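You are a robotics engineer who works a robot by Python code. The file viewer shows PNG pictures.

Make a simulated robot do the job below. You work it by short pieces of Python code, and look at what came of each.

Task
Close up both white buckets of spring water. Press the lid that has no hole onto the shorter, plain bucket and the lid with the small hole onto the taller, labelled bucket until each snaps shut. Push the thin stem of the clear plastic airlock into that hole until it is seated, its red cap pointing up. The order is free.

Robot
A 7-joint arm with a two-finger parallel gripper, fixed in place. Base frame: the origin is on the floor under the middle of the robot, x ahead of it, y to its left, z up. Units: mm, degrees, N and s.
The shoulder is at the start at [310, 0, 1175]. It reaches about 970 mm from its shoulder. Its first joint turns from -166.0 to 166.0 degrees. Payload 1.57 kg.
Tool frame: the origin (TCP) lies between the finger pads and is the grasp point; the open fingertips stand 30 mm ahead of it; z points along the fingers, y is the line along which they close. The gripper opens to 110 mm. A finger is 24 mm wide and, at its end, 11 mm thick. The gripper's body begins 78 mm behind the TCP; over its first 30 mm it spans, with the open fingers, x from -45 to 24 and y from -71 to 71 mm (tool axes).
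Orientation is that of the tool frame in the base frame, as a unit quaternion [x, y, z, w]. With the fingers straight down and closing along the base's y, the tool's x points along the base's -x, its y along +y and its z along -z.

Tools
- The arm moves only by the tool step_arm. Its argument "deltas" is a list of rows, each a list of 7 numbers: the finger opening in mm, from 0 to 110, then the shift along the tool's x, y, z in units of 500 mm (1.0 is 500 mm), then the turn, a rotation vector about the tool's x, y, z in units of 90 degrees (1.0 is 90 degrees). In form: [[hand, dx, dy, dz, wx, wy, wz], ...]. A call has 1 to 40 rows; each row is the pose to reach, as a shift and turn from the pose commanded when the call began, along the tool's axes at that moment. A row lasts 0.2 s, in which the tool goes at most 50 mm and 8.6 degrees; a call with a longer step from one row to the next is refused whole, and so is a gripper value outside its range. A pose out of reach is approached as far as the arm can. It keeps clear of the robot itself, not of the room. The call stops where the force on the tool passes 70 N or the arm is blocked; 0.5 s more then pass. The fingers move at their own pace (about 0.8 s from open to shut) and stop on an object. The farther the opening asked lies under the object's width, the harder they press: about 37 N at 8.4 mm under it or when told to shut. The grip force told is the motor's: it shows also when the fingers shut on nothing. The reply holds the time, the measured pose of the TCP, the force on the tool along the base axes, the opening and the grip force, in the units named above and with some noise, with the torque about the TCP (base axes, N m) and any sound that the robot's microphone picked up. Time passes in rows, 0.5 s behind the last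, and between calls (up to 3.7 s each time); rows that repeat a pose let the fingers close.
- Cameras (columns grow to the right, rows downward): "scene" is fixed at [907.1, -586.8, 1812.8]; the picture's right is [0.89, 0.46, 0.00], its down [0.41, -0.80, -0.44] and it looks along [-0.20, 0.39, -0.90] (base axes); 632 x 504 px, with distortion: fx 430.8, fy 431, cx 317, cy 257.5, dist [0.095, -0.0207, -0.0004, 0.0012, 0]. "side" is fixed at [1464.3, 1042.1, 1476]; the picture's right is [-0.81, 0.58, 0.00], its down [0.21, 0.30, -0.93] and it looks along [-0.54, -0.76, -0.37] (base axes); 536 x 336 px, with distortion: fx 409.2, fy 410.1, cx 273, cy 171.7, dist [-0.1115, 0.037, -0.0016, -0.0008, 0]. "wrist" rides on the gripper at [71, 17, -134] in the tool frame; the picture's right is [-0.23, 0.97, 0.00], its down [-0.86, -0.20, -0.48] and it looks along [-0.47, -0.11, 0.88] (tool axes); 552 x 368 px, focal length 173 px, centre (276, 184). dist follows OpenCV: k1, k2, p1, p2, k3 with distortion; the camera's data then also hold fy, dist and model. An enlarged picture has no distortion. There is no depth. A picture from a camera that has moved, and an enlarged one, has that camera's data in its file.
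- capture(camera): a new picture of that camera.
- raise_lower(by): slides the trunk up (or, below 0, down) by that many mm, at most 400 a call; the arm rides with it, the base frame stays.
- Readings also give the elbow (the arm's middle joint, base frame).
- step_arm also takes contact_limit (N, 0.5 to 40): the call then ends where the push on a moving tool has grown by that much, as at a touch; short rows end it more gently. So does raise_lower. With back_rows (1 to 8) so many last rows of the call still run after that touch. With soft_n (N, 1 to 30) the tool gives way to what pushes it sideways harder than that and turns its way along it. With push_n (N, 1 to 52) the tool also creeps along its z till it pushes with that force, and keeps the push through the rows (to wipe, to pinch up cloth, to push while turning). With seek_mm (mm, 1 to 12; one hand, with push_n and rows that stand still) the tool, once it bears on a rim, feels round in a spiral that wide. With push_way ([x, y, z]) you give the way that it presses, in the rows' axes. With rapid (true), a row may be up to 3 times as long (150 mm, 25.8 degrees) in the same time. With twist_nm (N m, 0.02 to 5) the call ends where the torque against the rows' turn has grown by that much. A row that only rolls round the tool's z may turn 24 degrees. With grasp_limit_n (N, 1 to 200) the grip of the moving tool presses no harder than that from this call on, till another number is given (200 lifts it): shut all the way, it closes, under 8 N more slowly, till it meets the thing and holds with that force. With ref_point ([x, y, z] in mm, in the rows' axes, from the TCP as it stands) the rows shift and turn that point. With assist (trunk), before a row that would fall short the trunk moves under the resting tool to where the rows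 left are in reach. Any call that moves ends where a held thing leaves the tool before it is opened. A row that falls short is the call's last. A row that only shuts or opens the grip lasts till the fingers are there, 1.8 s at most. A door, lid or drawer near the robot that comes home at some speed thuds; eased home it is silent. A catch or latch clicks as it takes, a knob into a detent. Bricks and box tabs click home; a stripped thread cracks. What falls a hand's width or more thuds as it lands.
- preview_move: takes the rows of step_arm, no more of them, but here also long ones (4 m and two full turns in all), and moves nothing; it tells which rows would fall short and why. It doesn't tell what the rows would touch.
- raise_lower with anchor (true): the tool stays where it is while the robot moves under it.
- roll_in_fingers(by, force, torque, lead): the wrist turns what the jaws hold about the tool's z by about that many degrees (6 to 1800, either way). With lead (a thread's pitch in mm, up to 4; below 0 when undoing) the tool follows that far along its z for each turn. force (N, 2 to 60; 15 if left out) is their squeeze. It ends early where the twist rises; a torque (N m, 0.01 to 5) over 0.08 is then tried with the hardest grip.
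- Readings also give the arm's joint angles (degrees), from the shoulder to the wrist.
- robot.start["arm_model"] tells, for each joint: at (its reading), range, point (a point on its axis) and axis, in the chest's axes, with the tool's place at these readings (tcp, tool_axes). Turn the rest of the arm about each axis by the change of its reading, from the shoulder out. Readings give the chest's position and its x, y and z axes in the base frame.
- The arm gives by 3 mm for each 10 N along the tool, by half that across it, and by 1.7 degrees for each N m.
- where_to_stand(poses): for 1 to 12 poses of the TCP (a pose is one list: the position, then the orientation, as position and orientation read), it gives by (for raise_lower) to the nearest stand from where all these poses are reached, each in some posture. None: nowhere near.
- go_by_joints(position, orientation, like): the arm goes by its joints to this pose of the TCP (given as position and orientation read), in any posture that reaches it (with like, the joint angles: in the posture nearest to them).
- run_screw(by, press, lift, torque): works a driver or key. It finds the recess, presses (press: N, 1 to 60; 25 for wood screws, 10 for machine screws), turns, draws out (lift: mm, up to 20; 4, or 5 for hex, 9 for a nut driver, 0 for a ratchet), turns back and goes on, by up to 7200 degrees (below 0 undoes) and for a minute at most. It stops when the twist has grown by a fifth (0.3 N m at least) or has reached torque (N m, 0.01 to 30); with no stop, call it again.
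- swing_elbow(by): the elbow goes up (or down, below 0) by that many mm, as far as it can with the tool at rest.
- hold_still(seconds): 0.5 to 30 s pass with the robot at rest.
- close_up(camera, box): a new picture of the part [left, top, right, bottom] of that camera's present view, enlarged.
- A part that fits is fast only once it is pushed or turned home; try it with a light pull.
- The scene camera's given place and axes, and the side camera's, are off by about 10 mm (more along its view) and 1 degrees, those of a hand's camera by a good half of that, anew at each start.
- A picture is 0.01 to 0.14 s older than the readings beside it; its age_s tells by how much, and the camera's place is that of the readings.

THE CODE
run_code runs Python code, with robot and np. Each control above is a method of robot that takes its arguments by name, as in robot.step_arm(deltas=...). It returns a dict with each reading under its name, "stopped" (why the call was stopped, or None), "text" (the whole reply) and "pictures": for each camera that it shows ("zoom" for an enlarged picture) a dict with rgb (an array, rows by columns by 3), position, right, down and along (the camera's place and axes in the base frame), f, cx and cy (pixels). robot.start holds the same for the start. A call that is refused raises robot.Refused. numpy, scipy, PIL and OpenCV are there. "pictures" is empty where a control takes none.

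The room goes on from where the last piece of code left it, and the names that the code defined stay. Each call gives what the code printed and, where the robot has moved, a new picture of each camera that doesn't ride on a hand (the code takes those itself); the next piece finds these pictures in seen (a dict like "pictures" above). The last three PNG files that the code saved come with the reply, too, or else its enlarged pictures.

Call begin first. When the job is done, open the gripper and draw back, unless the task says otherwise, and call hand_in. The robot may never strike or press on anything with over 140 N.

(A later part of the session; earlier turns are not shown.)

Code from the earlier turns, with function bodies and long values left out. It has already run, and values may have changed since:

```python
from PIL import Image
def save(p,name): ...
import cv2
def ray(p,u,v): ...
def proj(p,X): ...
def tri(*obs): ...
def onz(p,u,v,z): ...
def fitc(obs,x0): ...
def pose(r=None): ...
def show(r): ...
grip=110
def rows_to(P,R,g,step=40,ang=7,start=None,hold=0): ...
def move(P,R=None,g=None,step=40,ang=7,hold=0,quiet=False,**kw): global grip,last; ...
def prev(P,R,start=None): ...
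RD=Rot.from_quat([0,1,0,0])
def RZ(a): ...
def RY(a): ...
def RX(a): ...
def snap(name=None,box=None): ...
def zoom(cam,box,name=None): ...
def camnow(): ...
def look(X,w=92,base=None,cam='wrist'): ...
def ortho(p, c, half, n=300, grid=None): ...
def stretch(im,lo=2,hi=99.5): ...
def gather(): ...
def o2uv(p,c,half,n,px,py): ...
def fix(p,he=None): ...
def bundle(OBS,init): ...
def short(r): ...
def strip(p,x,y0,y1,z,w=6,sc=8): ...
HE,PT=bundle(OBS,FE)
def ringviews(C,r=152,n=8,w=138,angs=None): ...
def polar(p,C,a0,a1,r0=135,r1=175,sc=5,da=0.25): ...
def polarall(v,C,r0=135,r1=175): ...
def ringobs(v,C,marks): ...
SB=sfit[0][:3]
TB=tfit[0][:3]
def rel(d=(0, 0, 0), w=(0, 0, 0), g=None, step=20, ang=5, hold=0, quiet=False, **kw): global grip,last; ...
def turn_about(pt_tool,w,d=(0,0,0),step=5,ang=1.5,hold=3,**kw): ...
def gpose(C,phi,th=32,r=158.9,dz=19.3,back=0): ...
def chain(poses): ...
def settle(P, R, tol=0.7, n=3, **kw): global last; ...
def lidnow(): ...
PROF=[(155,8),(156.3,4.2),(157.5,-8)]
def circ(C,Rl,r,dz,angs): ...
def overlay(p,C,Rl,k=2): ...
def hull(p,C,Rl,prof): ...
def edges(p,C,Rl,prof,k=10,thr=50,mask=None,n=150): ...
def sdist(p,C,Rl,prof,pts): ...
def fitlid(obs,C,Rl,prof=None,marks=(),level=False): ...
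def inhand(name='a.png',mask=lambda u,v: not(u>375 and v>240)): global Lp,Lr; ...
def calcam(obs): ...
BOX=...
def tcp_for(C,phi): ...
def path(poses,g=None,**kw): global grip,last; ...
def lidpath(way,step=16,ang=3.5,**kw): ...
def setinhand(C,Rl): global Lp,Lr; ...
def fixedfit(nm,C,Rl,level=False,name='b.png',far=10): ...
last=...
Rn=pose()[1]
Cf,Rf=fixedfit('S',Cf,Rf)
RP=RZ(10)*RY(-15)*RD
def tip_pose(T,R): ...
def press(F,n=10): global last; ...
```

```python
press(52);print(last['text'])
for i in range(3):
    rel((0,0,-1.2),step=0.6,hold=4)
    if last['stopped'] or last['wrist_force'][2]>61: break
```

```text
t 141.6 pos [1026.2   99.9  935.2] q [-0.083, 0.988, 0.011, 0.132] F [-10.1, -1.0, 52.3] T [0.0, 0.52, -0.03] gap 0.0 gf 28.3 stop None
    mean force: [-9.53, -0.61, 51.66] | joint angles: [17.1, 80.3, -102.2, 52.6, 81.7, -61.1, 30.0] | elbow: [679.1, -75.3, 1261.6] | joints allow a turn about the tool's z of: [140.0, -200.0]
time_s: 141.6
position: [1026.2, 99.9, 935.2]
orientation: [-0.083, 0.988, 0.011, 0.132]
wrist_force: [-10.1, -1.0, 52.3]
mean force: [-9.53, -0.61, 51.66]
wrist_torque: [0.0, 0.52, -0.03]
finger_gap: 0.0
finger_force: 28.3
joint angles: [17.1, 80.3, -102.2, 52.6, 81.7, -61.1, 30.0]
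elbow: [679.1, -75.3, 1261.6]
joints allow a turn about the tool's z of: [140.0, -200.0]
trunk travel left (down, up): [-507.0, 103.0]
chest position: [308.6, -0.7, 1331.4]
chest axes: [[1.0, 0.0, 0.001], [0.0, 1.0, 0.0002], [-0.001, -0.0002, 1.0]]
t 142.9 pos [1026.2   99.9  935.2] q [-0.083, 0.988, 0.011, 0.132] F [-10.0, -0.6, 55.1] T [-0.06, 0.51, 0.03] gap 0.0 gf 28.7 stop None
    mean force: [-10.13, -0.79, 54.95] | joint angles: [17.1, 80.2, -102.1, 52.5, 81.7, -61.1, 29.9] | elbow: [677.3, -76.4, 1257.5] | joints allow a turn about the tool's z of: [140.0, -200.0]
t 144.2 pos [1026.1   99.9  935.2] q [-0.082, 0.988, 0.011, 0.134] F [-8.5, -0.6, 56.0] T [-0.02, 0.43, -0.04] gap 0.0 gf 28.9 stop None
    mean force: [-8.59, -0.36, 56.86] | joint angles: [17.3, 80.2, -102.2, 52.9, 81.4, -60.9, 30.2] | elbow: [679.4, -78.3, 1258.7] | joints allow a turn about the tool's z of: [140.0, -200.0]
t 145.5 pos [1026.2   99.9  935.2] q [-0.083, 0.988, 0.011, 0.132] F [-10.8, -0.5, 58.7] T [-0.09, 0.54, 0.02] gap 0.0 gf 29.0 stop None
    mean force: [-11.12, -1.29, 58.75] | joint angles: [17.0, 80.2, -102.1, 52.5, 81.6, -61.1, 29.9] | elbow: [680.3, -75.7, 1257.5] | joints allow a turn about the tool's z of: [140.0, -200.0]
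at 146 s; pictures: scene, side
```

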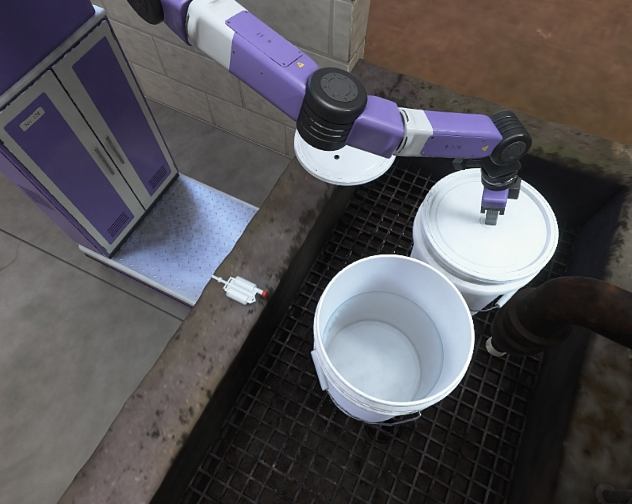

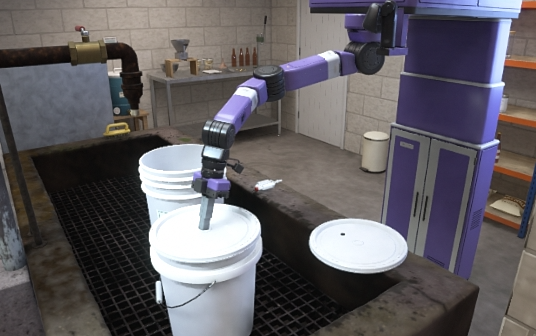

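```python
rel((0,0,30),step=4)
rel((0,0,50),step=20,quiet=True)
Cf,Rf=fixedfit('S',Cf,Rf)
LS=np.array([SB[0],SB[1],902.6])
move(*gpose(LS,160,back=75),g=42,step=25)
P,R=gpose(LS,160,back=22);move(P,R,step=15);settle(P,R)
P,R=gpose(LS,160);rel(22*R.apply([0,0,1]),step=3,contact_limit=2.5,hold=1);print(P)
rel(g=30,hold=2)
rel(g=0,hold=4)
rel((0,0,6),step=0.6,contact_limit=7)
last=robot.hold_still(seconds=1);show(last)
zoom('side',BOX['side','S'],'a.png');
```

```text
t 147.4 pos [1025.7   99.5  935.6] q [-0.083, 0.988, 0.01, 0.132] F [0.6, 0.7, 0.3] T [0.0, -0.02, 0.0] gap 0.0 gf 28.5 stop None
    joint angles: [17.8, 80.3, -101.7, 54.0, 80.7, -61.7, 30.8] | elbow: [678.4, -80.0, 1259.1] | joints allow a turn about the tool's z of: [140.0, -200.0] | heard: snap
centre [1023.7   96.7  903.3] lean x,y deg [-1.35, -0.97] med res 0.33 n 108
centre [1024.8   98.8  902.4] lean x,y deg [-0.67, -0.51] med res 0.18 n 102
t 150.8 pos [837.7 165.7 986. ] q [-0.552, 0.787, -0.223, 0.161] F [-0.1, -0.9, 0.0] T [0.01, -0.03, -0.02] gap 41.3 gf 0.0 stop None
    joint angles: [18.0, 97.9, -119.3, 110.4, 56.3, -74.4, 33.3] | elbow: [682.8, -85.5, 1364.7] | joints allow a turn about the tool's z of: [220.0, -220.0]
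t 152.1 pos [864.1 155.5 940.6] q [-0.551, 0.788, -0.227, 0.156] F [1.1, 2.1, 0.0] T [0.01, 0.0, -0.02] gap 41.3 gf 0.1 stop None
    joint angles: [16.8, 95.0, -122.6, 103.5, 54.6, -70.5, 31.0] | elbow: [686.8, -79.5, 1334.4] | joints allow a turn about the tool's z of: [210.0, -210.0]
settled [865.3 156.8 940.5] err [-1.  -0.1  0.1] [ 0.1 -0.1  0.1]
t 160.2 pos [873.  152.5 922.1] q [-0.552, 0.787, -0.226, 0.16] F [0.5, 0.4, -0.5] T [0.0, -0.02, 0.01] gap 41.3 gf 0.0 stop None
    joint angles: [16.7, 92.8, -123.6, 100.6, 52.6, -68.9, 29.8] | elbow: [686.8, -79.3, 1320.2] | joints allow a turn about the tool's z of: [210.0, -210.0]
[875.3 152.7 921.9]
t 161.2 pos [875.2 151.5 925.1] q [-0.552, 0.785, -0.229, 0.161] F [4.0, -0.7, 1.5] T [0.02, -0.09, -0.04] gap 30.8 gf 2.0 stop None
    mean force: [2.43, 0.14, 1.09] | joint angles: [16.8, 92.9, -123.5, 100.6, 52.4, -69.0, 29.9] | elbow: [684.7, -77.9, 1317.6] | joints allow a turn about the tool's z of: [210.0, -210.0]
t 162.6 pos [878.1 150.7 924.1] q [-0.551, 0.787, -0.227, 0.163] F [5.0, -1.5, 3.3] T [-0.03, -0.1, 0.02] gap 28.2 gf 37.3 stop None
    mean force: [4.49, -1.65, 2.85] | joint angles: [17.0, 92.9, -123.4, 100.7, 52.2, -68.8, 30.1] | elbow: [685.4, -80.1, 1317.6] | joints allow a turn about the tool's z of: [210.0, -210.0]
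t 164.8 pos [878.1 150.7 924.1] q [-0.551, 0.786, -0.227, 0.163] F [2.5, -2.2, -1.4] T [-0.04, 0.0, -0.01] gap 28.2 gf 37.1 stop stopped in row 8: the force on the tool changed by as much as was asked; the commanded pose now lies on the row's line, as far along as the tool got
    joint angles: [17.0, 92.8, -123.4, 100.7, 52.2, -68.9, 30.0] | elbow: [685.4, -80.1, 1317.6] | joints allow a turn about the tool's z of: [210.0, -210.0] | stopped in row 8: the force on the tool changed by as much as was asked; the commanded pose now lies on the row's line, as far along as the tool got
t 165.8 pos [878.1 150.8 924.2] q [-0.55, 0.787, -0.229, 0.161] F [3.5, -2.1, -0.2] T [0.05, -0.16, -0.01] gap 28.2 gf 37.1 stop None
    mean force: [3.23, -2.05, 0.09] | joint angles: [16.9, 92.8, -123.3, 100.5, 52.4, -69.2, 29.9] | elbow: [685.4, -80.1, 1317.6]
at 166 s; pictures: scene, side, b.png, a.png
```

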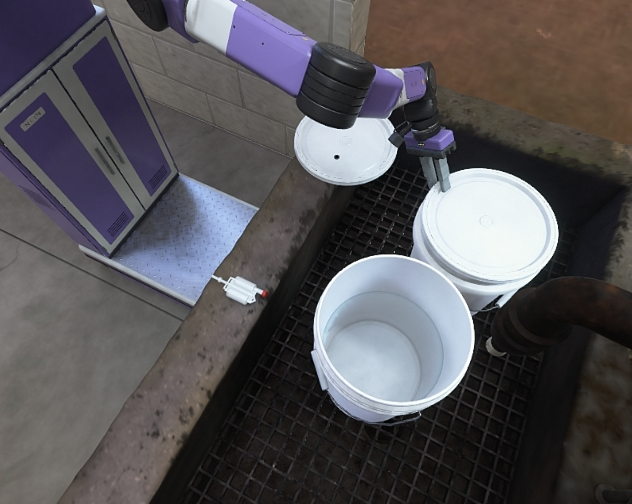

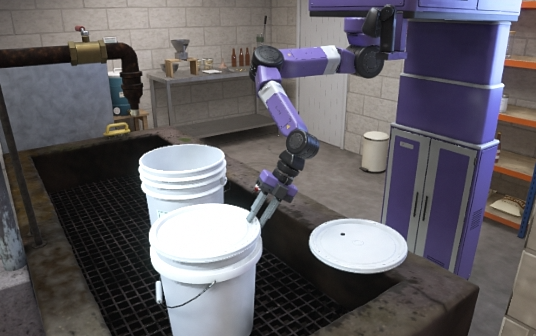

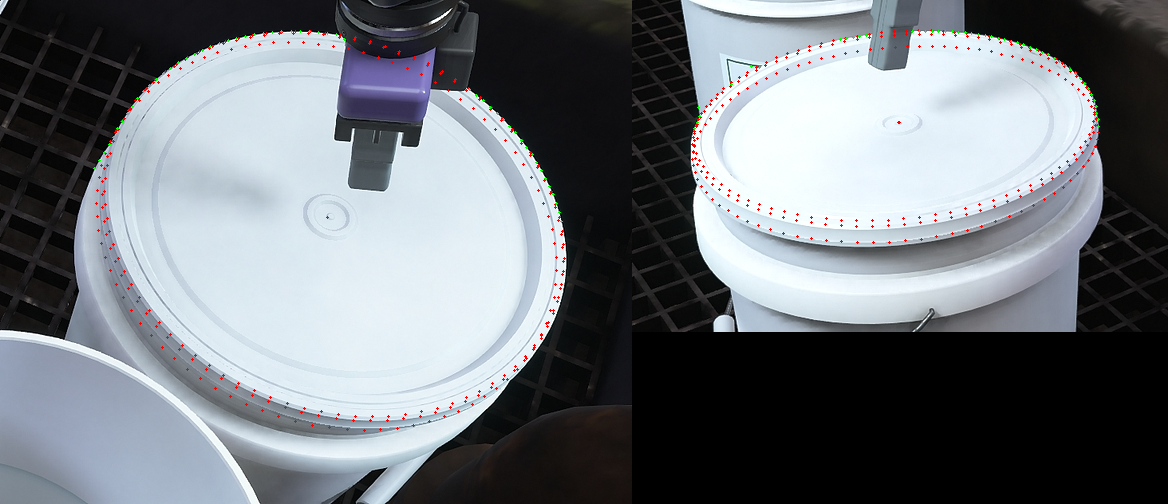

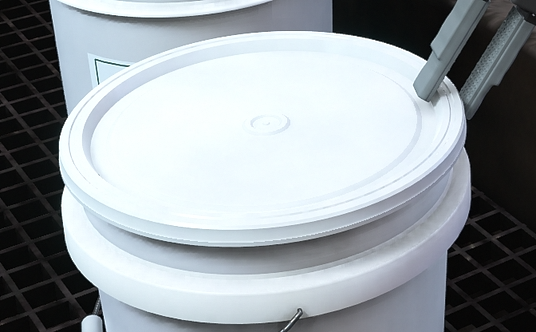

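```python
for i in range(5):
    rel((0,0,0.9),step=1,hold=4)
    if last['mean force'][2]<-5.5: break
```

```text
t 166.8 pos [878.1 150.8 924.2] q [-0.55, 0.787, -0.229, 0.16] F [4.7, -1.7, -2.5] T [0.01, -0.18, -0.08] gap 28.2 gf 37.0 stop None
    mean force: [4.34, -2.22, -2.42] | joint angles: [16.9, 92.8, -123.3, 100.5, 52.4, -69.2, 29.9] | elbow: [687.4, -79.4, 1319.5] | joints allow a turn about the tool's z of: [210.0, -210.0]
t 167.9 pos [878.1 150.8 924.2] q [-0.55, 0.787, -0.229, 0.16] F [5.1, -1.2, -6.5] T [0.02, -0.27, -0.09] gap 28.2 gf 37.0 stop None
    mean force: [4.83, -1.21, -7.17] | joint angles: [16.9, 92.8, -123.3, 100.5, 52.5, -69.3, 29.9] | elbow: [687.4, -79.4, 1319.5] | joints allow a turn about the tool's z of: [210.0, -210.0]
at 168 s; pictures: scene, side
```

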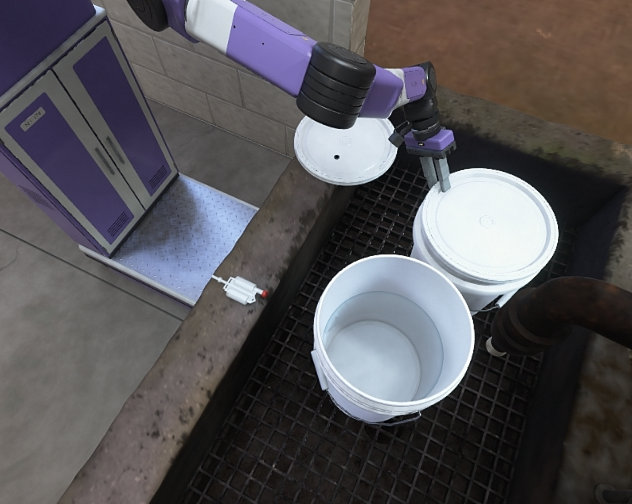

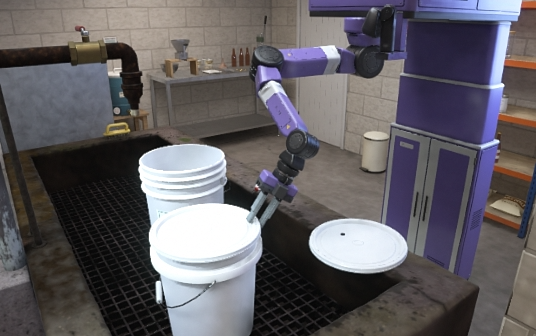

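```python
rel((0,0,-2),step=1,quiet=True)
rel(g=42,hold=3)
Rn=pose()[1]
rel(-30*Rn.apply([0,0,1])+[0,0,4],step=6,quiet=True)
rel((0,0,50),step=20,quiet=True)
move([640,260,930],RZ(20)*RD,hold=2)
b=camnow();save(b,'a.png')
HC=PT['hc'].copy();HO=PT['hole'].copy()
Image.fromarray(np.hstack([stretch(ortho(fix(look(X,base=b)),X,30,400)) for X in (HC,HO)])).save('b.png')
def gpose2(C,phi,th=32,r=158.9,dz=19.3,back=0):
    R=RZ(phi+90)*RX(th)*RD
    P=np.array(C)+np.array([r*np.cos(np.radians(phi)),r*np.sin(np.radians(phi)),dz])-back*R.apply([0,0,1])
    return P,R
HC[2]=783.3
chain([gpose2(HC,-55,back=80),gpose2(HC,-55),gpose2([575,276,1040],-55),gpose2([680,50,1040],-100),gpose2([800,-180,1040],-140),gpose2([TB[0],TB[1],1040],-165),gpose2([TB[0],TB[1],988],-165)])
```

```text
t 170.2 pos [877.  151.6 923.7] q [-0.55, 0.788, -0.228, 0.16] F [0.8, -0.5, -0.3] T [0.04, 0.0, 0.01] gap 42.7 gf 0.1 stop None
    mean force: [0.4, 0.04, -0.5] | joint angles: [16.9, 92.8, -123.2, 100.5, 52.6, -69.3, 29.8] | elbow: [683.6, -84.3, 1319.0] | joints allow a turn about the tool's z of: [210.0, -210.0]
t 175.2 pos [638.6 261.7 929.8] q [-0.172, 0.985, -0.001, -0.001] F [0.5, 0.8, 0.1] T [0.01, -0.02, 0.01] gap 42.7 gf 0.1 stop None
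    mean force: [-0.03, 0.23, -0.07] | joint angles: [15.9, 81.3, -107.5, 116.6, 74.1, -78.6, 83.8] | elbow: [680.7, -67.4, 1250.8] | joints allow a turn about the tool's z of: [100.0, -260.0]
every row is in reach
at 175 s; pictures: scene, side, a.png, b.png
```

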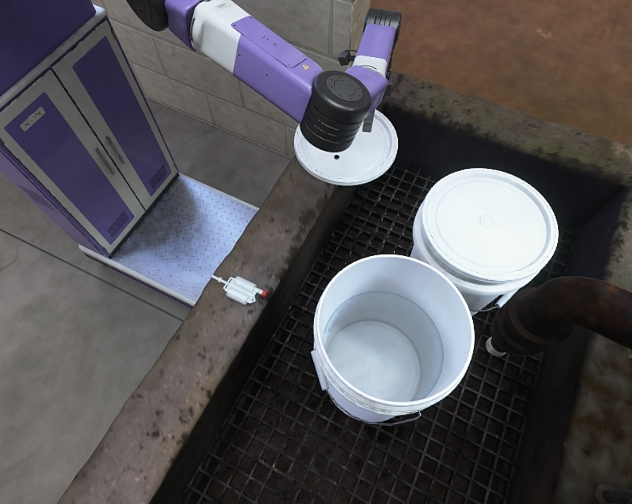

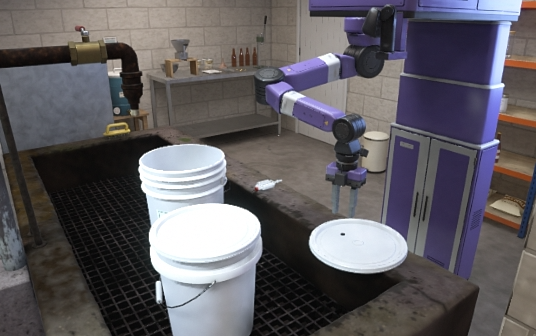

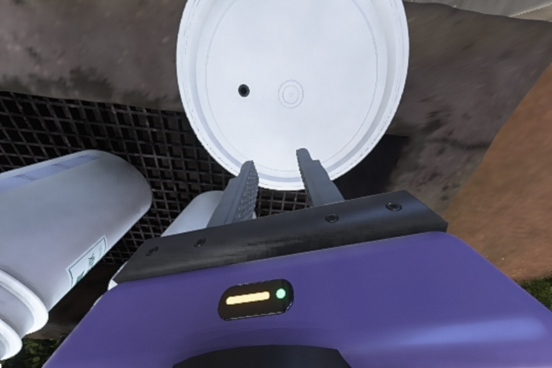

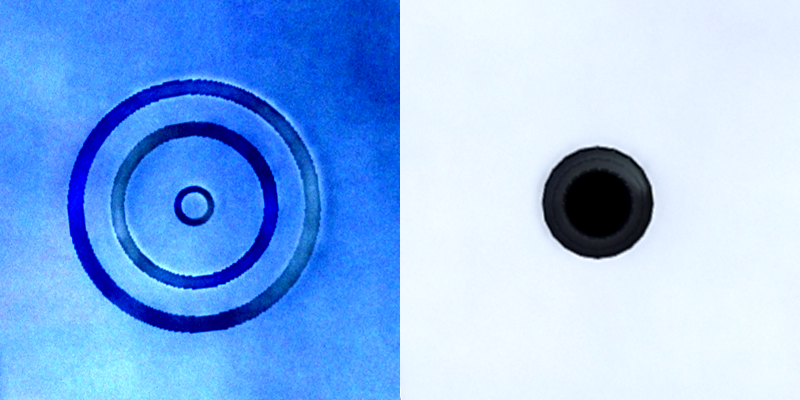

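```python
HC=np.array([575,275.2,783.2])
move(*gpose2(HC,-55,back=80),g=42,step=25)
P,R=gpose2(HC,-55,back=22);move(P,R,step=15);settle(P,R)
P,R=gpose2(HC,-55);rel(P-pose()[0],step=3,contact_limit=2.5,hold=1);print(P)
settle(P,R,tol=0.9,n=2,contact_limit=2.5)
b=camnow();save(b,'a.png');save(look(P+25*R.apply([0,0,1]),w=120,base=b),'b.png')
```

```text
t 177.1 pos [692.  107.5 871.4] q [-0.289, 0.915, 0.268, -0.083] F [0.2, -0.6, 0.0] T [-0.02, -0.02, 0.0] gap 42.7 gf 0.0 stop None
    joint angles: [50.6, 70.4, -110.7, 101.1, 99.1, -65.1, 10.6] | elbow: [567.0, -251.6, 1180.8] | joints allow a turn about the tool's z of: [190.0, -180.0]
t 178.4 pos [671.7 137.7 820.9] q [-0.289, 0.918, 0.259, -0.083] F [-0.1, -0.3, 0.3] T [0.0, -0.01, 0.0] gap 42.7 gf 0.0 stop None
    joint angles: [47.6, 66.6, -115.1, 99.7, 93.6, -60.3, 13.6] | elbow: [565.6, -233.0, 1153.2] | joints allow a turn about the tool's z of: [160.0, -180.0]
settled [673.  133.8 821.8] err [-0.2  1.7 -0.6] [-0.1 -0.1  0.1]
t 186.8 pos [665.6 147.2 801.4] q [-0.291, 0.917, 0.262, -0.084] F [-0.8, -0.7, 0.9] T [0.01, -0.03, 0.01] gap 42.7 gf 0.0 stop None
    joint angles: [46.4, 64.9, -116.4, 97.8, 92.8, -58.8, 12.9] | elbow: [570.7, -220.5, 1142.2] | joints allow a turn about the tool's z of: [160.0, -180.0]
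[666.1 145.  802.5]
settled [666.1 145.  804. ] err [ 0.   0.1 -1.5] [ 0.2 -0.  -0.2]
at 191 s; pictures: scene, side, a.png, b.png
```

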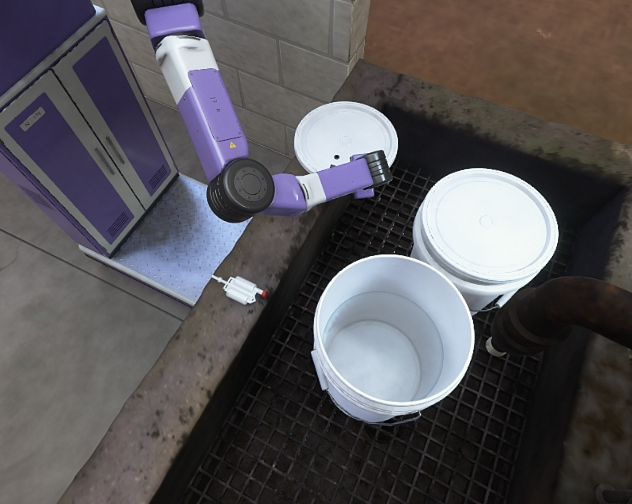

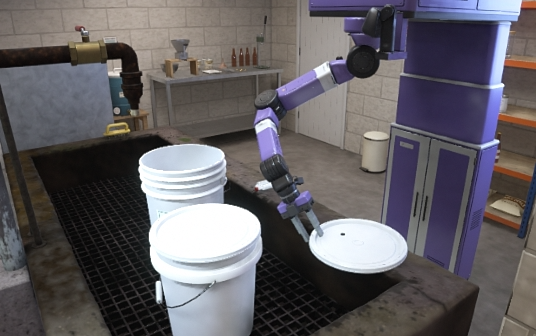

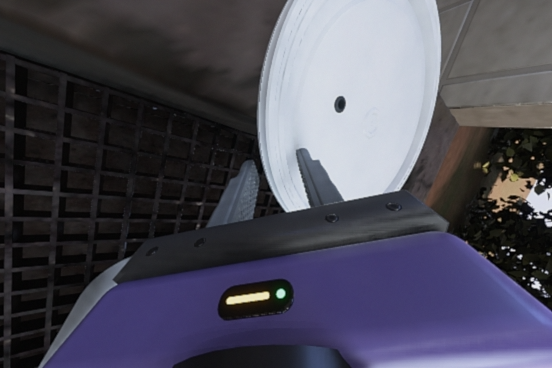

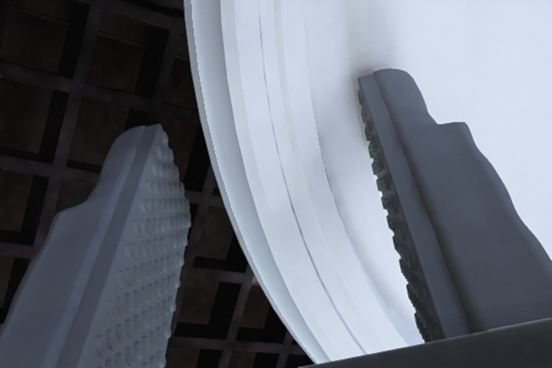

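```python
rel(g=30,hold=2)
rel(g=0,hold=4)
Pg,Rg=pose()
Lp=Rg.inv().apply(HC-Pg);Lr=Rg.inv()*RZ(-55)
ref0=robot.close_up(camera='wrist',box=[180,0,510,220])['pictures']['zoom']
rel((0,0,8),step=2,hold=4)
rel((0,0,8),step=2,hold=4)
last=robot.hold_still(seconds=2);show(last)
ref1=robot.close_up(camera='wrist',box=[180,0,510,220])['pictures']['zoom']
Image.fromarray(np.vstack([ref0['rgb'],ref1['rgb']]).astype('uint8')).save('b.png')
zoom('side',[280,190,420,280],'c.png');
```

```text
t 192.0 pos [666.6 145.  801.2] q [-0.288, 0.917, 0.263, -0.081] F [0.3, -0.3, 2.3] T [0.05, 0.06, 0.08] gap 30.4 gf 1.0 stop None
    mean force: [-0.8, 0.03, 1.37] | joint angles: [46.9, 64.6, -116.4, 97.8, 92.7, -58.6, 12.8] | elbow: [567.6, -224.5, 1141.7] | joints allow a turn about the tool's z of: [160.0, -180.0]
t 193.6 pos [666.5 144.2 801.6] q [-0.291, 0.915, 0.265, -0.083] F [-2.0, 0.2, 3.7] T [0.1, 0.13, 0.16] gap 28.1 gf 37.2 stop None
    mean force: [-0.98, 0.2, 3.12] | joint angles: [46.9, 64.5, -116.3, 97.5, 93.2, -58.9, 12.0] | elbow: [563.7, -223.7, 1139.1] | joints allow a turn about the tool's z of: [160.0, -180.0]
t 195.3 pos [665.6 144.2 808. ] q [-0.288, 0.918, 0.26, -0.081] F [-1.0, 0.1, -1.5] T [-0.16, -0.16, 0.04] gap 27.6 gf 36.9 stop None
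    mean force: [-0.28, 0.23, -1.83] | joint angles: [47.0, 65.3, -116.1, 99.0, 92.4, -58.9, 13.8] | elbow: [569.6, -225.1, 1146.8] | joints allow a turn about the tool's z of: [160.0, -180.0]
t 197.0 pos [665.3 143.4 816.4] q [-0.287, 0.917, 0.263, -0.082] F [0.4, -0.1, -1.5] T [-0.25, -0.14, 0.01] gap 27.6 gf 37.5 stop None
    mean force: [-0.12, -0.03, -1.73] | joint angles: [47.4, 65.7, -115.5, 99.8, 92.9, -59.5, 14.1] | elbow: [566.3, -226.3, 1147.9] | joints allow a turn about the tool's z of: [160.0, -180.0]
t 199.0 pos [665.3 143.4 816.4] q [-0.287, 0.917, 0.263, -0.082] F [0.0, -0.7, -1.7] T [-0.3, -0.17, 0.02] gap 27.6 gf 37.0 stop None
    mean force: [-0.2, 0.11, -2.02] | joint angles: [47.3, 65.7, -115.5, 99.8, 92.9, -59.5, 14.1] | elbow: [566.3, -226.3, 1147.9]
at 199 s; pictures: scene, side, b.png, c.png
```

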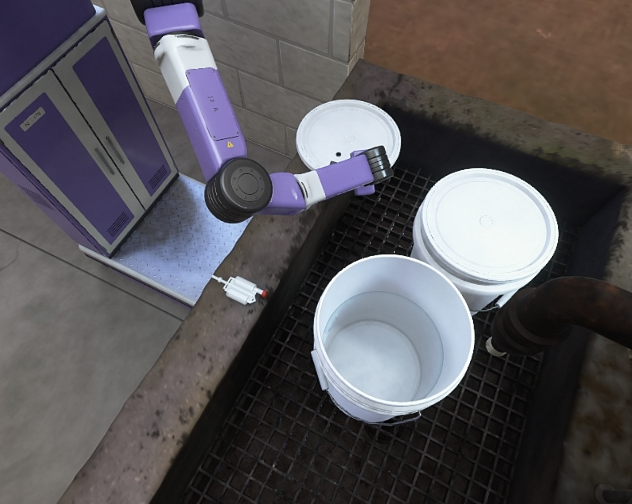

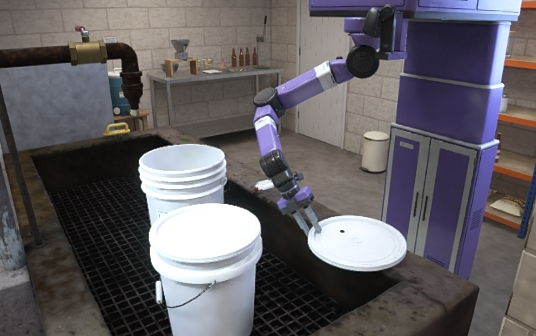

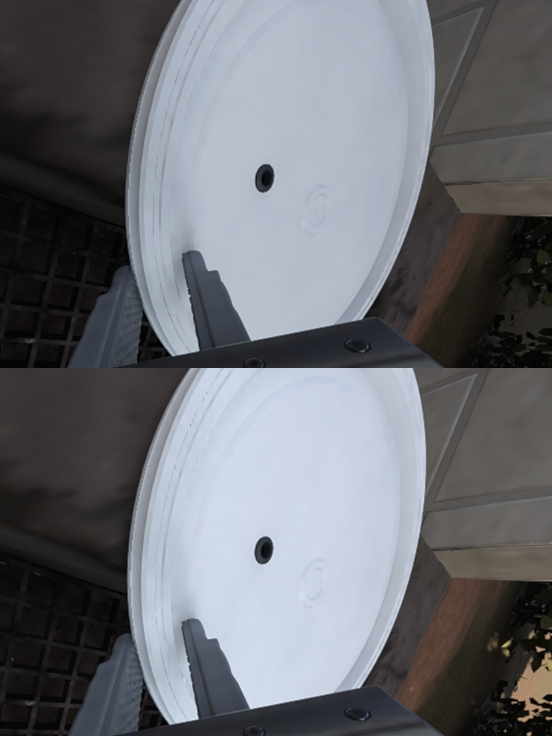

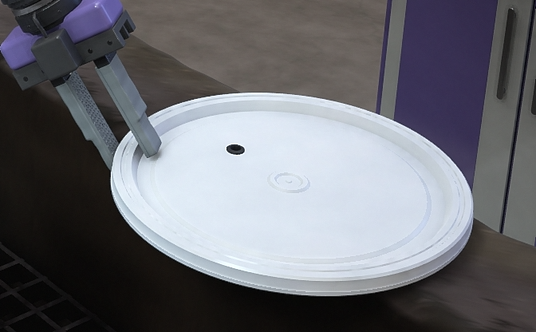

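```python
def inhand2(name='a.png',mask=lambda u,v: not(v>255 and u<300) and v<300):
    p=fix(robot.close_up(camera='wrist',box=[180,0,510,220])['pictures']['zoom'])
    C,Rl=lidnow()
    for k in (14,6,3):
        e=edges(p,C,Rl,PROF,k=k,thr=30,mask=mask);C,Rl=fitlid([(p,e)],C,Rl)
    im=overlay(p,C,Rl)
    for u,v in e:cv2.circle(im,(int((u+.5)*2),int((v+.5)*2)),2,(0,255,0),-1)
    Image.fromarray(im).save(name)
    return C,Rl
def holepx(p):
    g=np.asarray(p['rgb']).astype(float).mean(2);w=np.clip(130-g[150:215,235:295],0,60);yy,xx=np.mgrid[150:215,235:295]
    return np.round([(w*xx).sum()/w.sum(),(w*yy).sum()/w.sum()],2).tolist()
def hp(): return holepx(robot.close_up(camera='wrist',box=[180,0,510,220])['pictures']['zoom'])
print(holepx(ref0),holepx(ref1))
rel((0,0,25),step=8,hold=3);print(hp())
last=robot.hold_still(seconds=6);show(last);print(hp())
C,Rl=inhand2();print(lidnow()[0])
```

```text
[264.07, 177.75] [263.39, 181.89]
t 200.6 pos [665.2 143.5 840.8] q [-0.287, 0.917, 0.263, -0.082] F [-0.3, 0.1, -1.5] T [-0.25, -0.22, 0.04] gap 27.5 gf 36.8 stop None
    mean force: [-0.15, 0.11, -2.22] | joint angles: [47.7, 68.4, -114.6, 103.0, 94.2, -59.9, 16.3] | elbow: [570.7, -235.2, 1166.6] | joints allow a turn about the tool's z of: [190.0, -180.0]
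[263.22, 182.9]
t 206.6 pos [665.1 143.5 840.7] q [-0.287, 0.917, 0.263, -0.082] F [-0.3, 0.0, -1.8] T [-0.23, -0.19, 0.02] gap 27.5 gf 37.4 stop None
    mean force: [0.01, 0.03, -1.99] | joint angles: [47.7, 68.4, -114.6, 103.0, 94.2, -59.9, 16.3] | elbow: [570.7, -235.2, 1166.6]
[263.17, 183.05]
centre [582.9 277.  817.9] lean x,y deg [-0.02, 1.48] med res 0.03 n 65
centre [582.7 277.  817.9] lean x,y deg [-0.02, 1.46] med res 0.04 n 70
centre [582.7 277.  817.8] lean x,y deg [-0.02, 1.45] med res 0.04 n 70
[574.8 275.2 821.6]
at 207 s; pictures: scene, side, a.png
```

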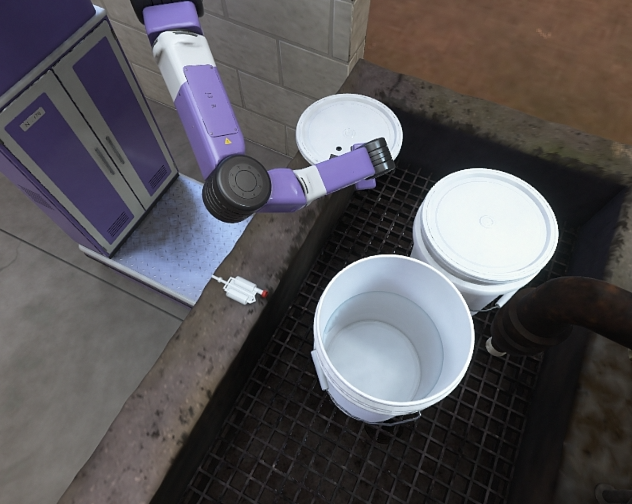

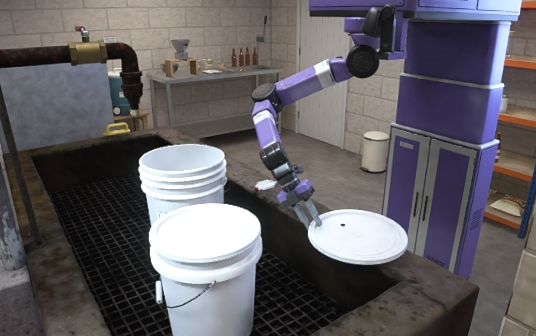

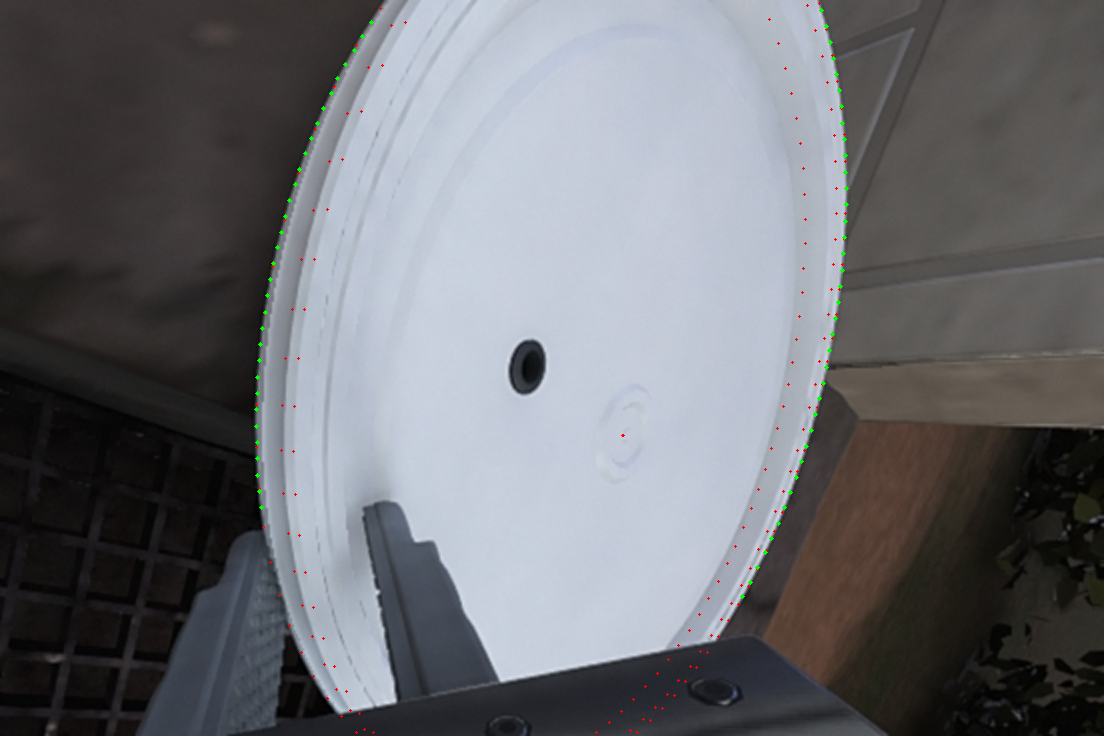

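```python
setinhand(C,Rl)
ok=lidpath([([583,270,1045],-55)],step=12);print(hp())
if ok: ok=lidpath([([680,50,1045],-100),([800,-180,1045],-140)],step=14,ang=3);print(hp())
if ok: ok=lidpath([([TB[0],TB[1],1040],-165)],step=10,ang=2);print(hp())
last=robot.hold_still(seconds=0.5)
C,Rl=inhand2();print(lidnow()[0])
```

```text
t 211.0 pos [ 667.9  137.3 1064.3] q [-0.293, 0.912, 0.274, -0.08] F [0.5, -0.2, -2.0] T [-0.27, -0.21, -0.01] gap 27.5 gf 37.3 stop None
    joint angles: [51.1, 86.3, -94.7, 118.8, 113.4, -70.1, 26.6] | elbow: [579.1, -274.2, 1290.5] | joints allow a turn about the tool's z of: [170.0, -200.0]
[263.06, 183.36]
t 219.3 pos [ 672.4 -275.5 1065.6] q [0.401, 0.869, 0.259, 0.128] F [-0.9, 0.0, -2.4] T [-0.2, 0.23, -0.02] gap 27.5 gf 36.8 stop None
    joint angles: [107.7, 91.3, -97.0, 117.0, 107.3, -54.9, 51.7] | elbow: [228.5, -376.7, 1309.6] | joints allow a turn about the tool's z of: [130.0, -220.0]
[262.93, 183.53]
t 223.1 pos [ 769.4 -307.3 1058.5] q [0.58, 0.764, 0.221, 0.178] F [-0.1, 0.0, -0.9] T [-0.04, 0.32, 0.01] gap 27.5 gf 37.5 stop None
    joint angles: [95.7, 93.8, -101.4, 110.1, 89.5, -45.0, 88.5] | elbow: [312.6, -385.2, 1334.6] | joints allow a turn about the tool's z of: [80.0, -260.0]
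[263.05, 184.04]
centre [ 931.7 -270.3 1035.6] lean x,y deg [0.97, 0.83] med res 0.1 n 67
centre [ 934.  -268.1 1034. ] lean x,y deg [0.65, 1.04] med res 0.1 n 72
centre [ 933.5 -268.8 1034.2] lean x,y deg [0.66, 0.94] med res 0.1 n 72
[ 923.2 -273.9 1038.5]
at 224 s; pictures: scene, side, a.png
```

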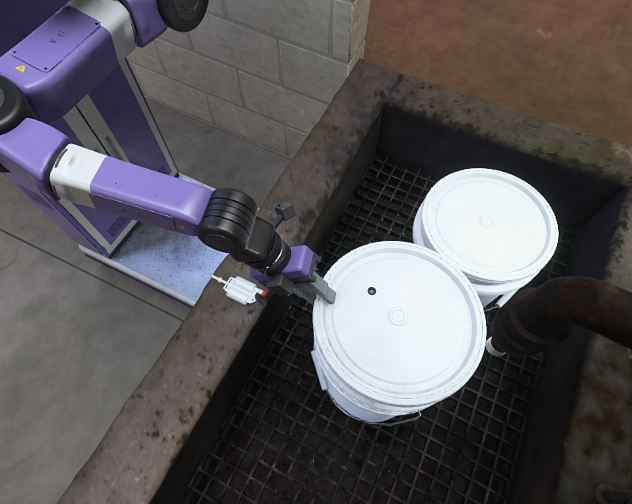

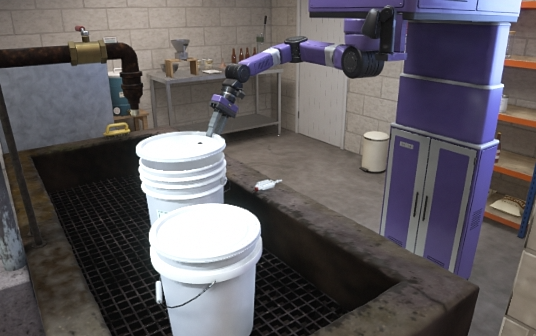

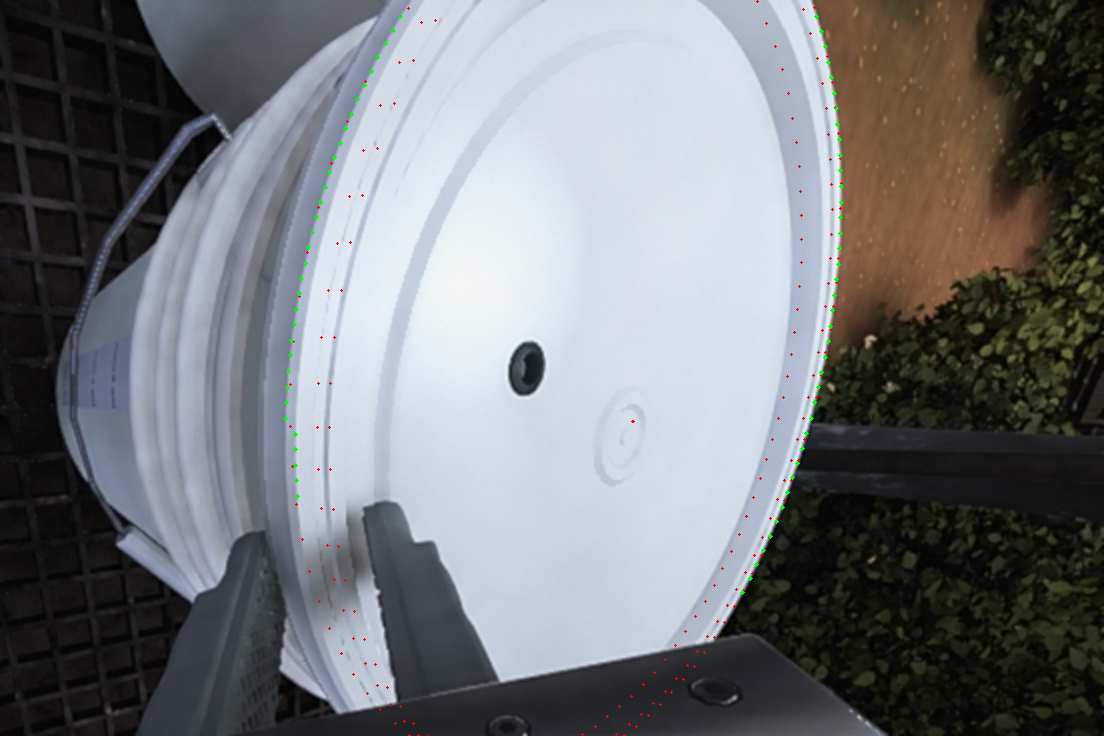

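```python
lidpath([([TB[0],TB[1],1013],-165)],step=6)
last=robot.hold_still(seconds=0.5)
BOX['side','T']=[122,127,242,202]
Cf,Rf=fixedfit('T',*lidnow());print(TB,lidnow()[0])
```

```text
t 225.1 pos [ 769.7 -308.9 1033.8] q [0.58, 0.764, 0.221, 0.178] F [-0.1, -0.5, -2.4] T [-0.07, 0.27, -0.01] gap 27.5 gf 36.9 stop None
    joint angles: [95.2, 91.2, -103.4, 109.3, 86.4, -43.9, 88.8] | elbow: [309.2, -380.9, 1312.7] | joints allow a turn about the tool's z of: [80.0, -260.0]
centre [ 923.8 -275.1 1011. ] lean x,y deg [0.26, -0.22] med res 0.12 n 118
centre [ 923.9 -275.2 1011. ] lean x,y deg [0.26, -0.22] med res 0.13 n 125
[ 923.1 -275.1  993.5] [ 924.5 -275.6 1010.3]
at 226 s; pictures: scene, side, b.png
```

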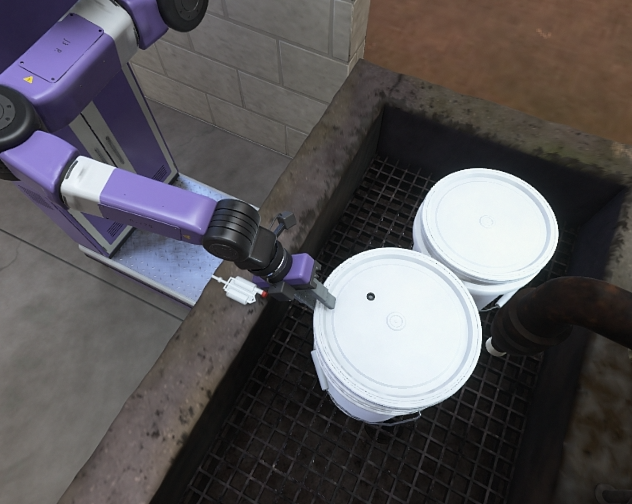

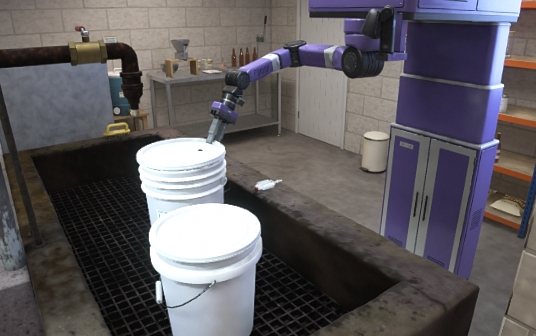

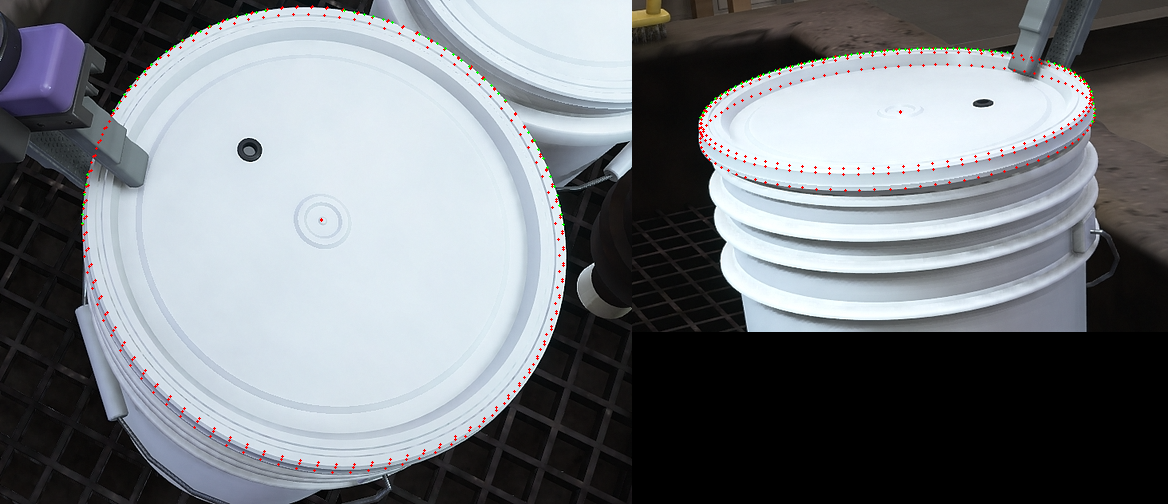

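```python
setinhand(Cf,Rf)
for i in range(10):
    c=lidnow()[0];e=np.clip((TB-c)[:2]*0.5,-0.6,0.6)
    dz=-4 if c[2]>994 else -2
    rel((e[0],e[1],dz),step=1 if dz<-3 else 0.7,contact_limit=3,hold=0,quiet=True)
    st=last['stopped']
    last=robot.hold_still(seconds=0.8);print('lid',lidnow()[0],last['mean force'],last['wrist_torque'])
    if st or last['mean force'][2]>-0.6:break
Cf,Rf=fixedfit('T',*lidnow())
save(robot.close_up(camera='wrist',box=[180,0,510,220])['pictures']['zoom'],'a.png')
```

```text
lid [ 921.5 -275.  1011.1] [0.14, -0.12, -1.91] [-0.06, 0.31, -0.04]
lid [ 923.4 -275.  1004.8] [0.02, 0.09, -2.22] [-0.05, 0.28, 0.02]
lid [ 922.6 -274.5 1000.7] [0.21, 0.39, -2.0] [-0.07, 0.29, 0.03]
lid [ 923.  -274.7  997.3] [0.15, 0.15, -1.87] [-0.04, 0.34, 0.0]
lid [ 923.  -276.   994.1] [-0.21, 0.45, -2.1] [-0.07, 0.26, 0.0]
lid [ 922.4 -275.2  990.2] [-1.12, 0.92, -0.91] [-0.05, -0.01, 0.15]
t 239.8 pos [ 770.  -308.3 1009. ] q [0.579, 0.762, 0.226, 0.181] F [-0.8, 0.8, -2.8] T [-0.09, 0.24, -0.03] gap 27.5 gf 37.0 stop stopped in row 3: the force on the tool changed by as much as was asked; the commanded pose now lies on the row's line, as far along as the tool got
    joint angles: [95.1, 87.8, -106.1, 107.9, 82.7, -41.8, 88.5] | elbow: [312.0, -385.8, 1303.0] | joints allow a turn about the tool's z of: [110.0, -260.0] | stopped in row 3: the force on the tool changed by as much as was asked; the commanded pose now lies on the row's line, as far along as the tool got
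lid [ 923.5 -274.7  991.4] [-0.44, 0.39, -1.44] [-0.07, 0.05, 0.11]
centre [ 923.5 -275.4  988.5] lean x,y deg [-0.17, -0.3] med res 0.14 n 131
centre [ 923.5 -275.4  988.5] lean x,y deg [-0.17, -0.32] med res 0.14 n 131
at 241 s; pictures: scene, side, b.png, a.png
```

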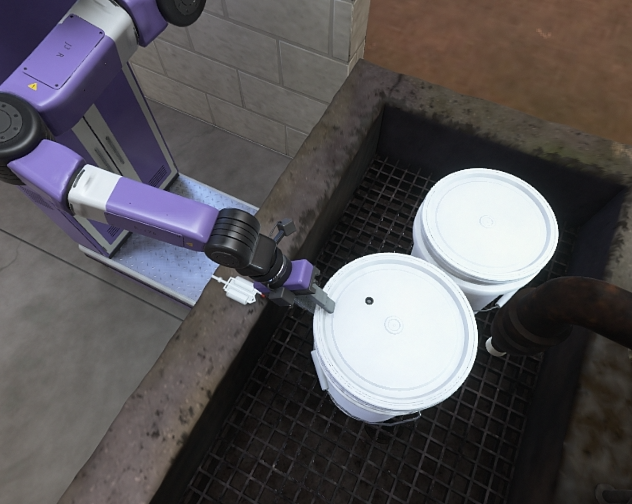

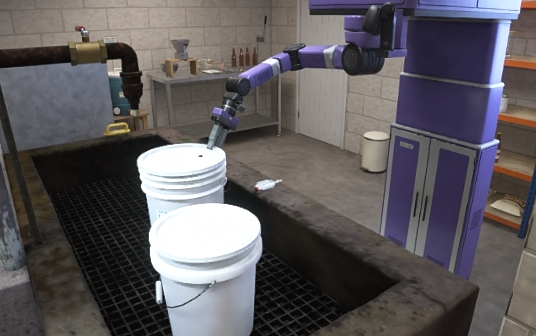

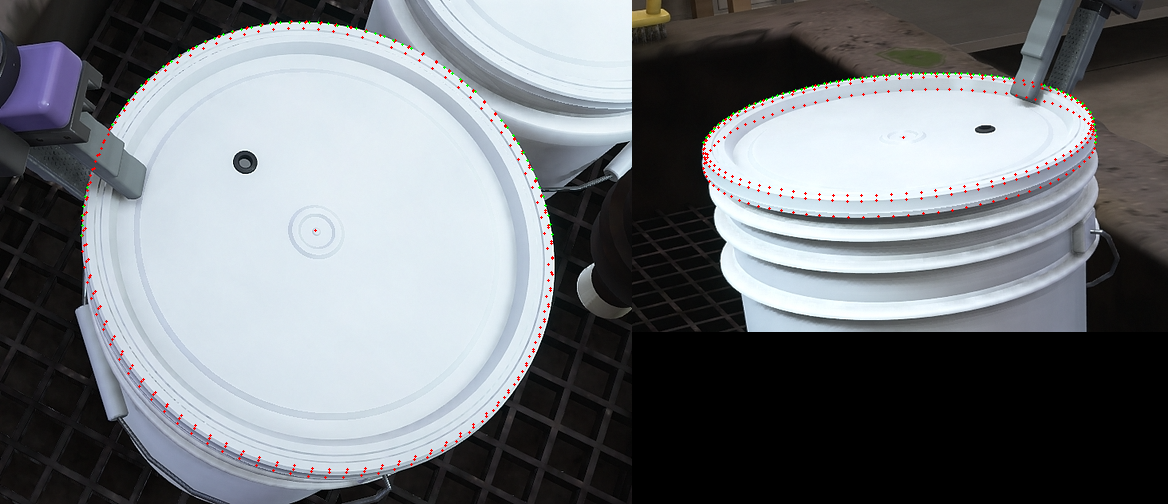

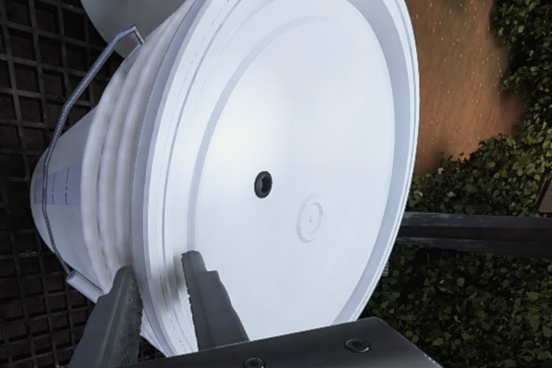

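```python
rel(g=36,hold=3)
Rn=pose()[1]
rel(-25*Rn.apply([0,0,1])+[0,0,4],step=6)
rel((0,0,50),step=20,quiet=True)
Cf,Rf=fixedfit('T',Cf,Rf)
RP=RZ(-15)*RY(-10)*RD
move(*tip_pose([850,-280,1060],RP),g=0,step=25)
move(*tip_pose([TB[0]+8,TB[1]-2,1008],RP),step=15)
save(camnow(),'a.png')
```

```text
t 241.8 pos [ 770.1 -309.2 1007.4] q [0.582, 0.761, 0.222, 0.18] F [0.0, -0.4, -0.5] T [0.01, 0.01, -0.02] gap 35.6 gf 0.0 stop None
    mean force: [-0.18, 0.11, -0.12] | joint angles: [94.7, 88.0, -106.1, 107.8, 82.4, -42.2, 89.4] | elbow: [313.2, -382.1, 1302.2] | joints allow a turn about the tool's z of: [110.0, -260.0]
t 243.0 pos [ 755.9 -313.3 1034.7] q [0.582, 0.761, 0.22, 0.181] F [0.4, -1.2, 0.3] T [-0.04, 0.0, -0.05] gap 35.6 gf 0.1 stop None
    joint angles: [97.3, 90.0, -103.9, 110.5, 84.6, -43.8, 88.8] | elbow: [296.4, -385.2, 1315.4] | joints allow a turn about the tool's z of: [90.0, -260.0]
centre [ 923.5 -275.4  988.6] lean x,y deg [-0.2, -0.34] med res 0.15 n 138
centre [ 923.5 -275.4  988.6] lean x,y deg [-0.2, -0.33] med res 0.14 n 138
t 247.4 pos [ 845.6 -281.4 1091.7] q [0.129, 0.988, -0.01, 0.088] F [-0.2, -0.7, 1.1] T [0.0, 0.02, 0.01] gap 0.0 gf 28.6 stop None
    joint angles: [69.6, 100.7, -102.2, 90.6, 94.8, -69.4, 35.2] | elbow: [476.0, -341.0, 1395.5] | joints allow a turn about the tool's z of: [140.0, -200.0]
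t 249.4 pos [ 924.2 -275.7 1035.7] q [0.129, 0.988, -0.011, 0.088] F [0.3, 0.6, 0.4] T [0.01, 0.02, -0.01] gap 0.0 gf 28.6 stop None
    joint angles: [56.4, 93.0, -104.3, 70.0, 93.0, -68.7, 28.6] | elbow: [551.8, -298.1, 1343.6] | joints allow a turn about the tool's z of: [140.0, -200.0]
at 249 s; pictures: scene, side, b.png, a.png
```

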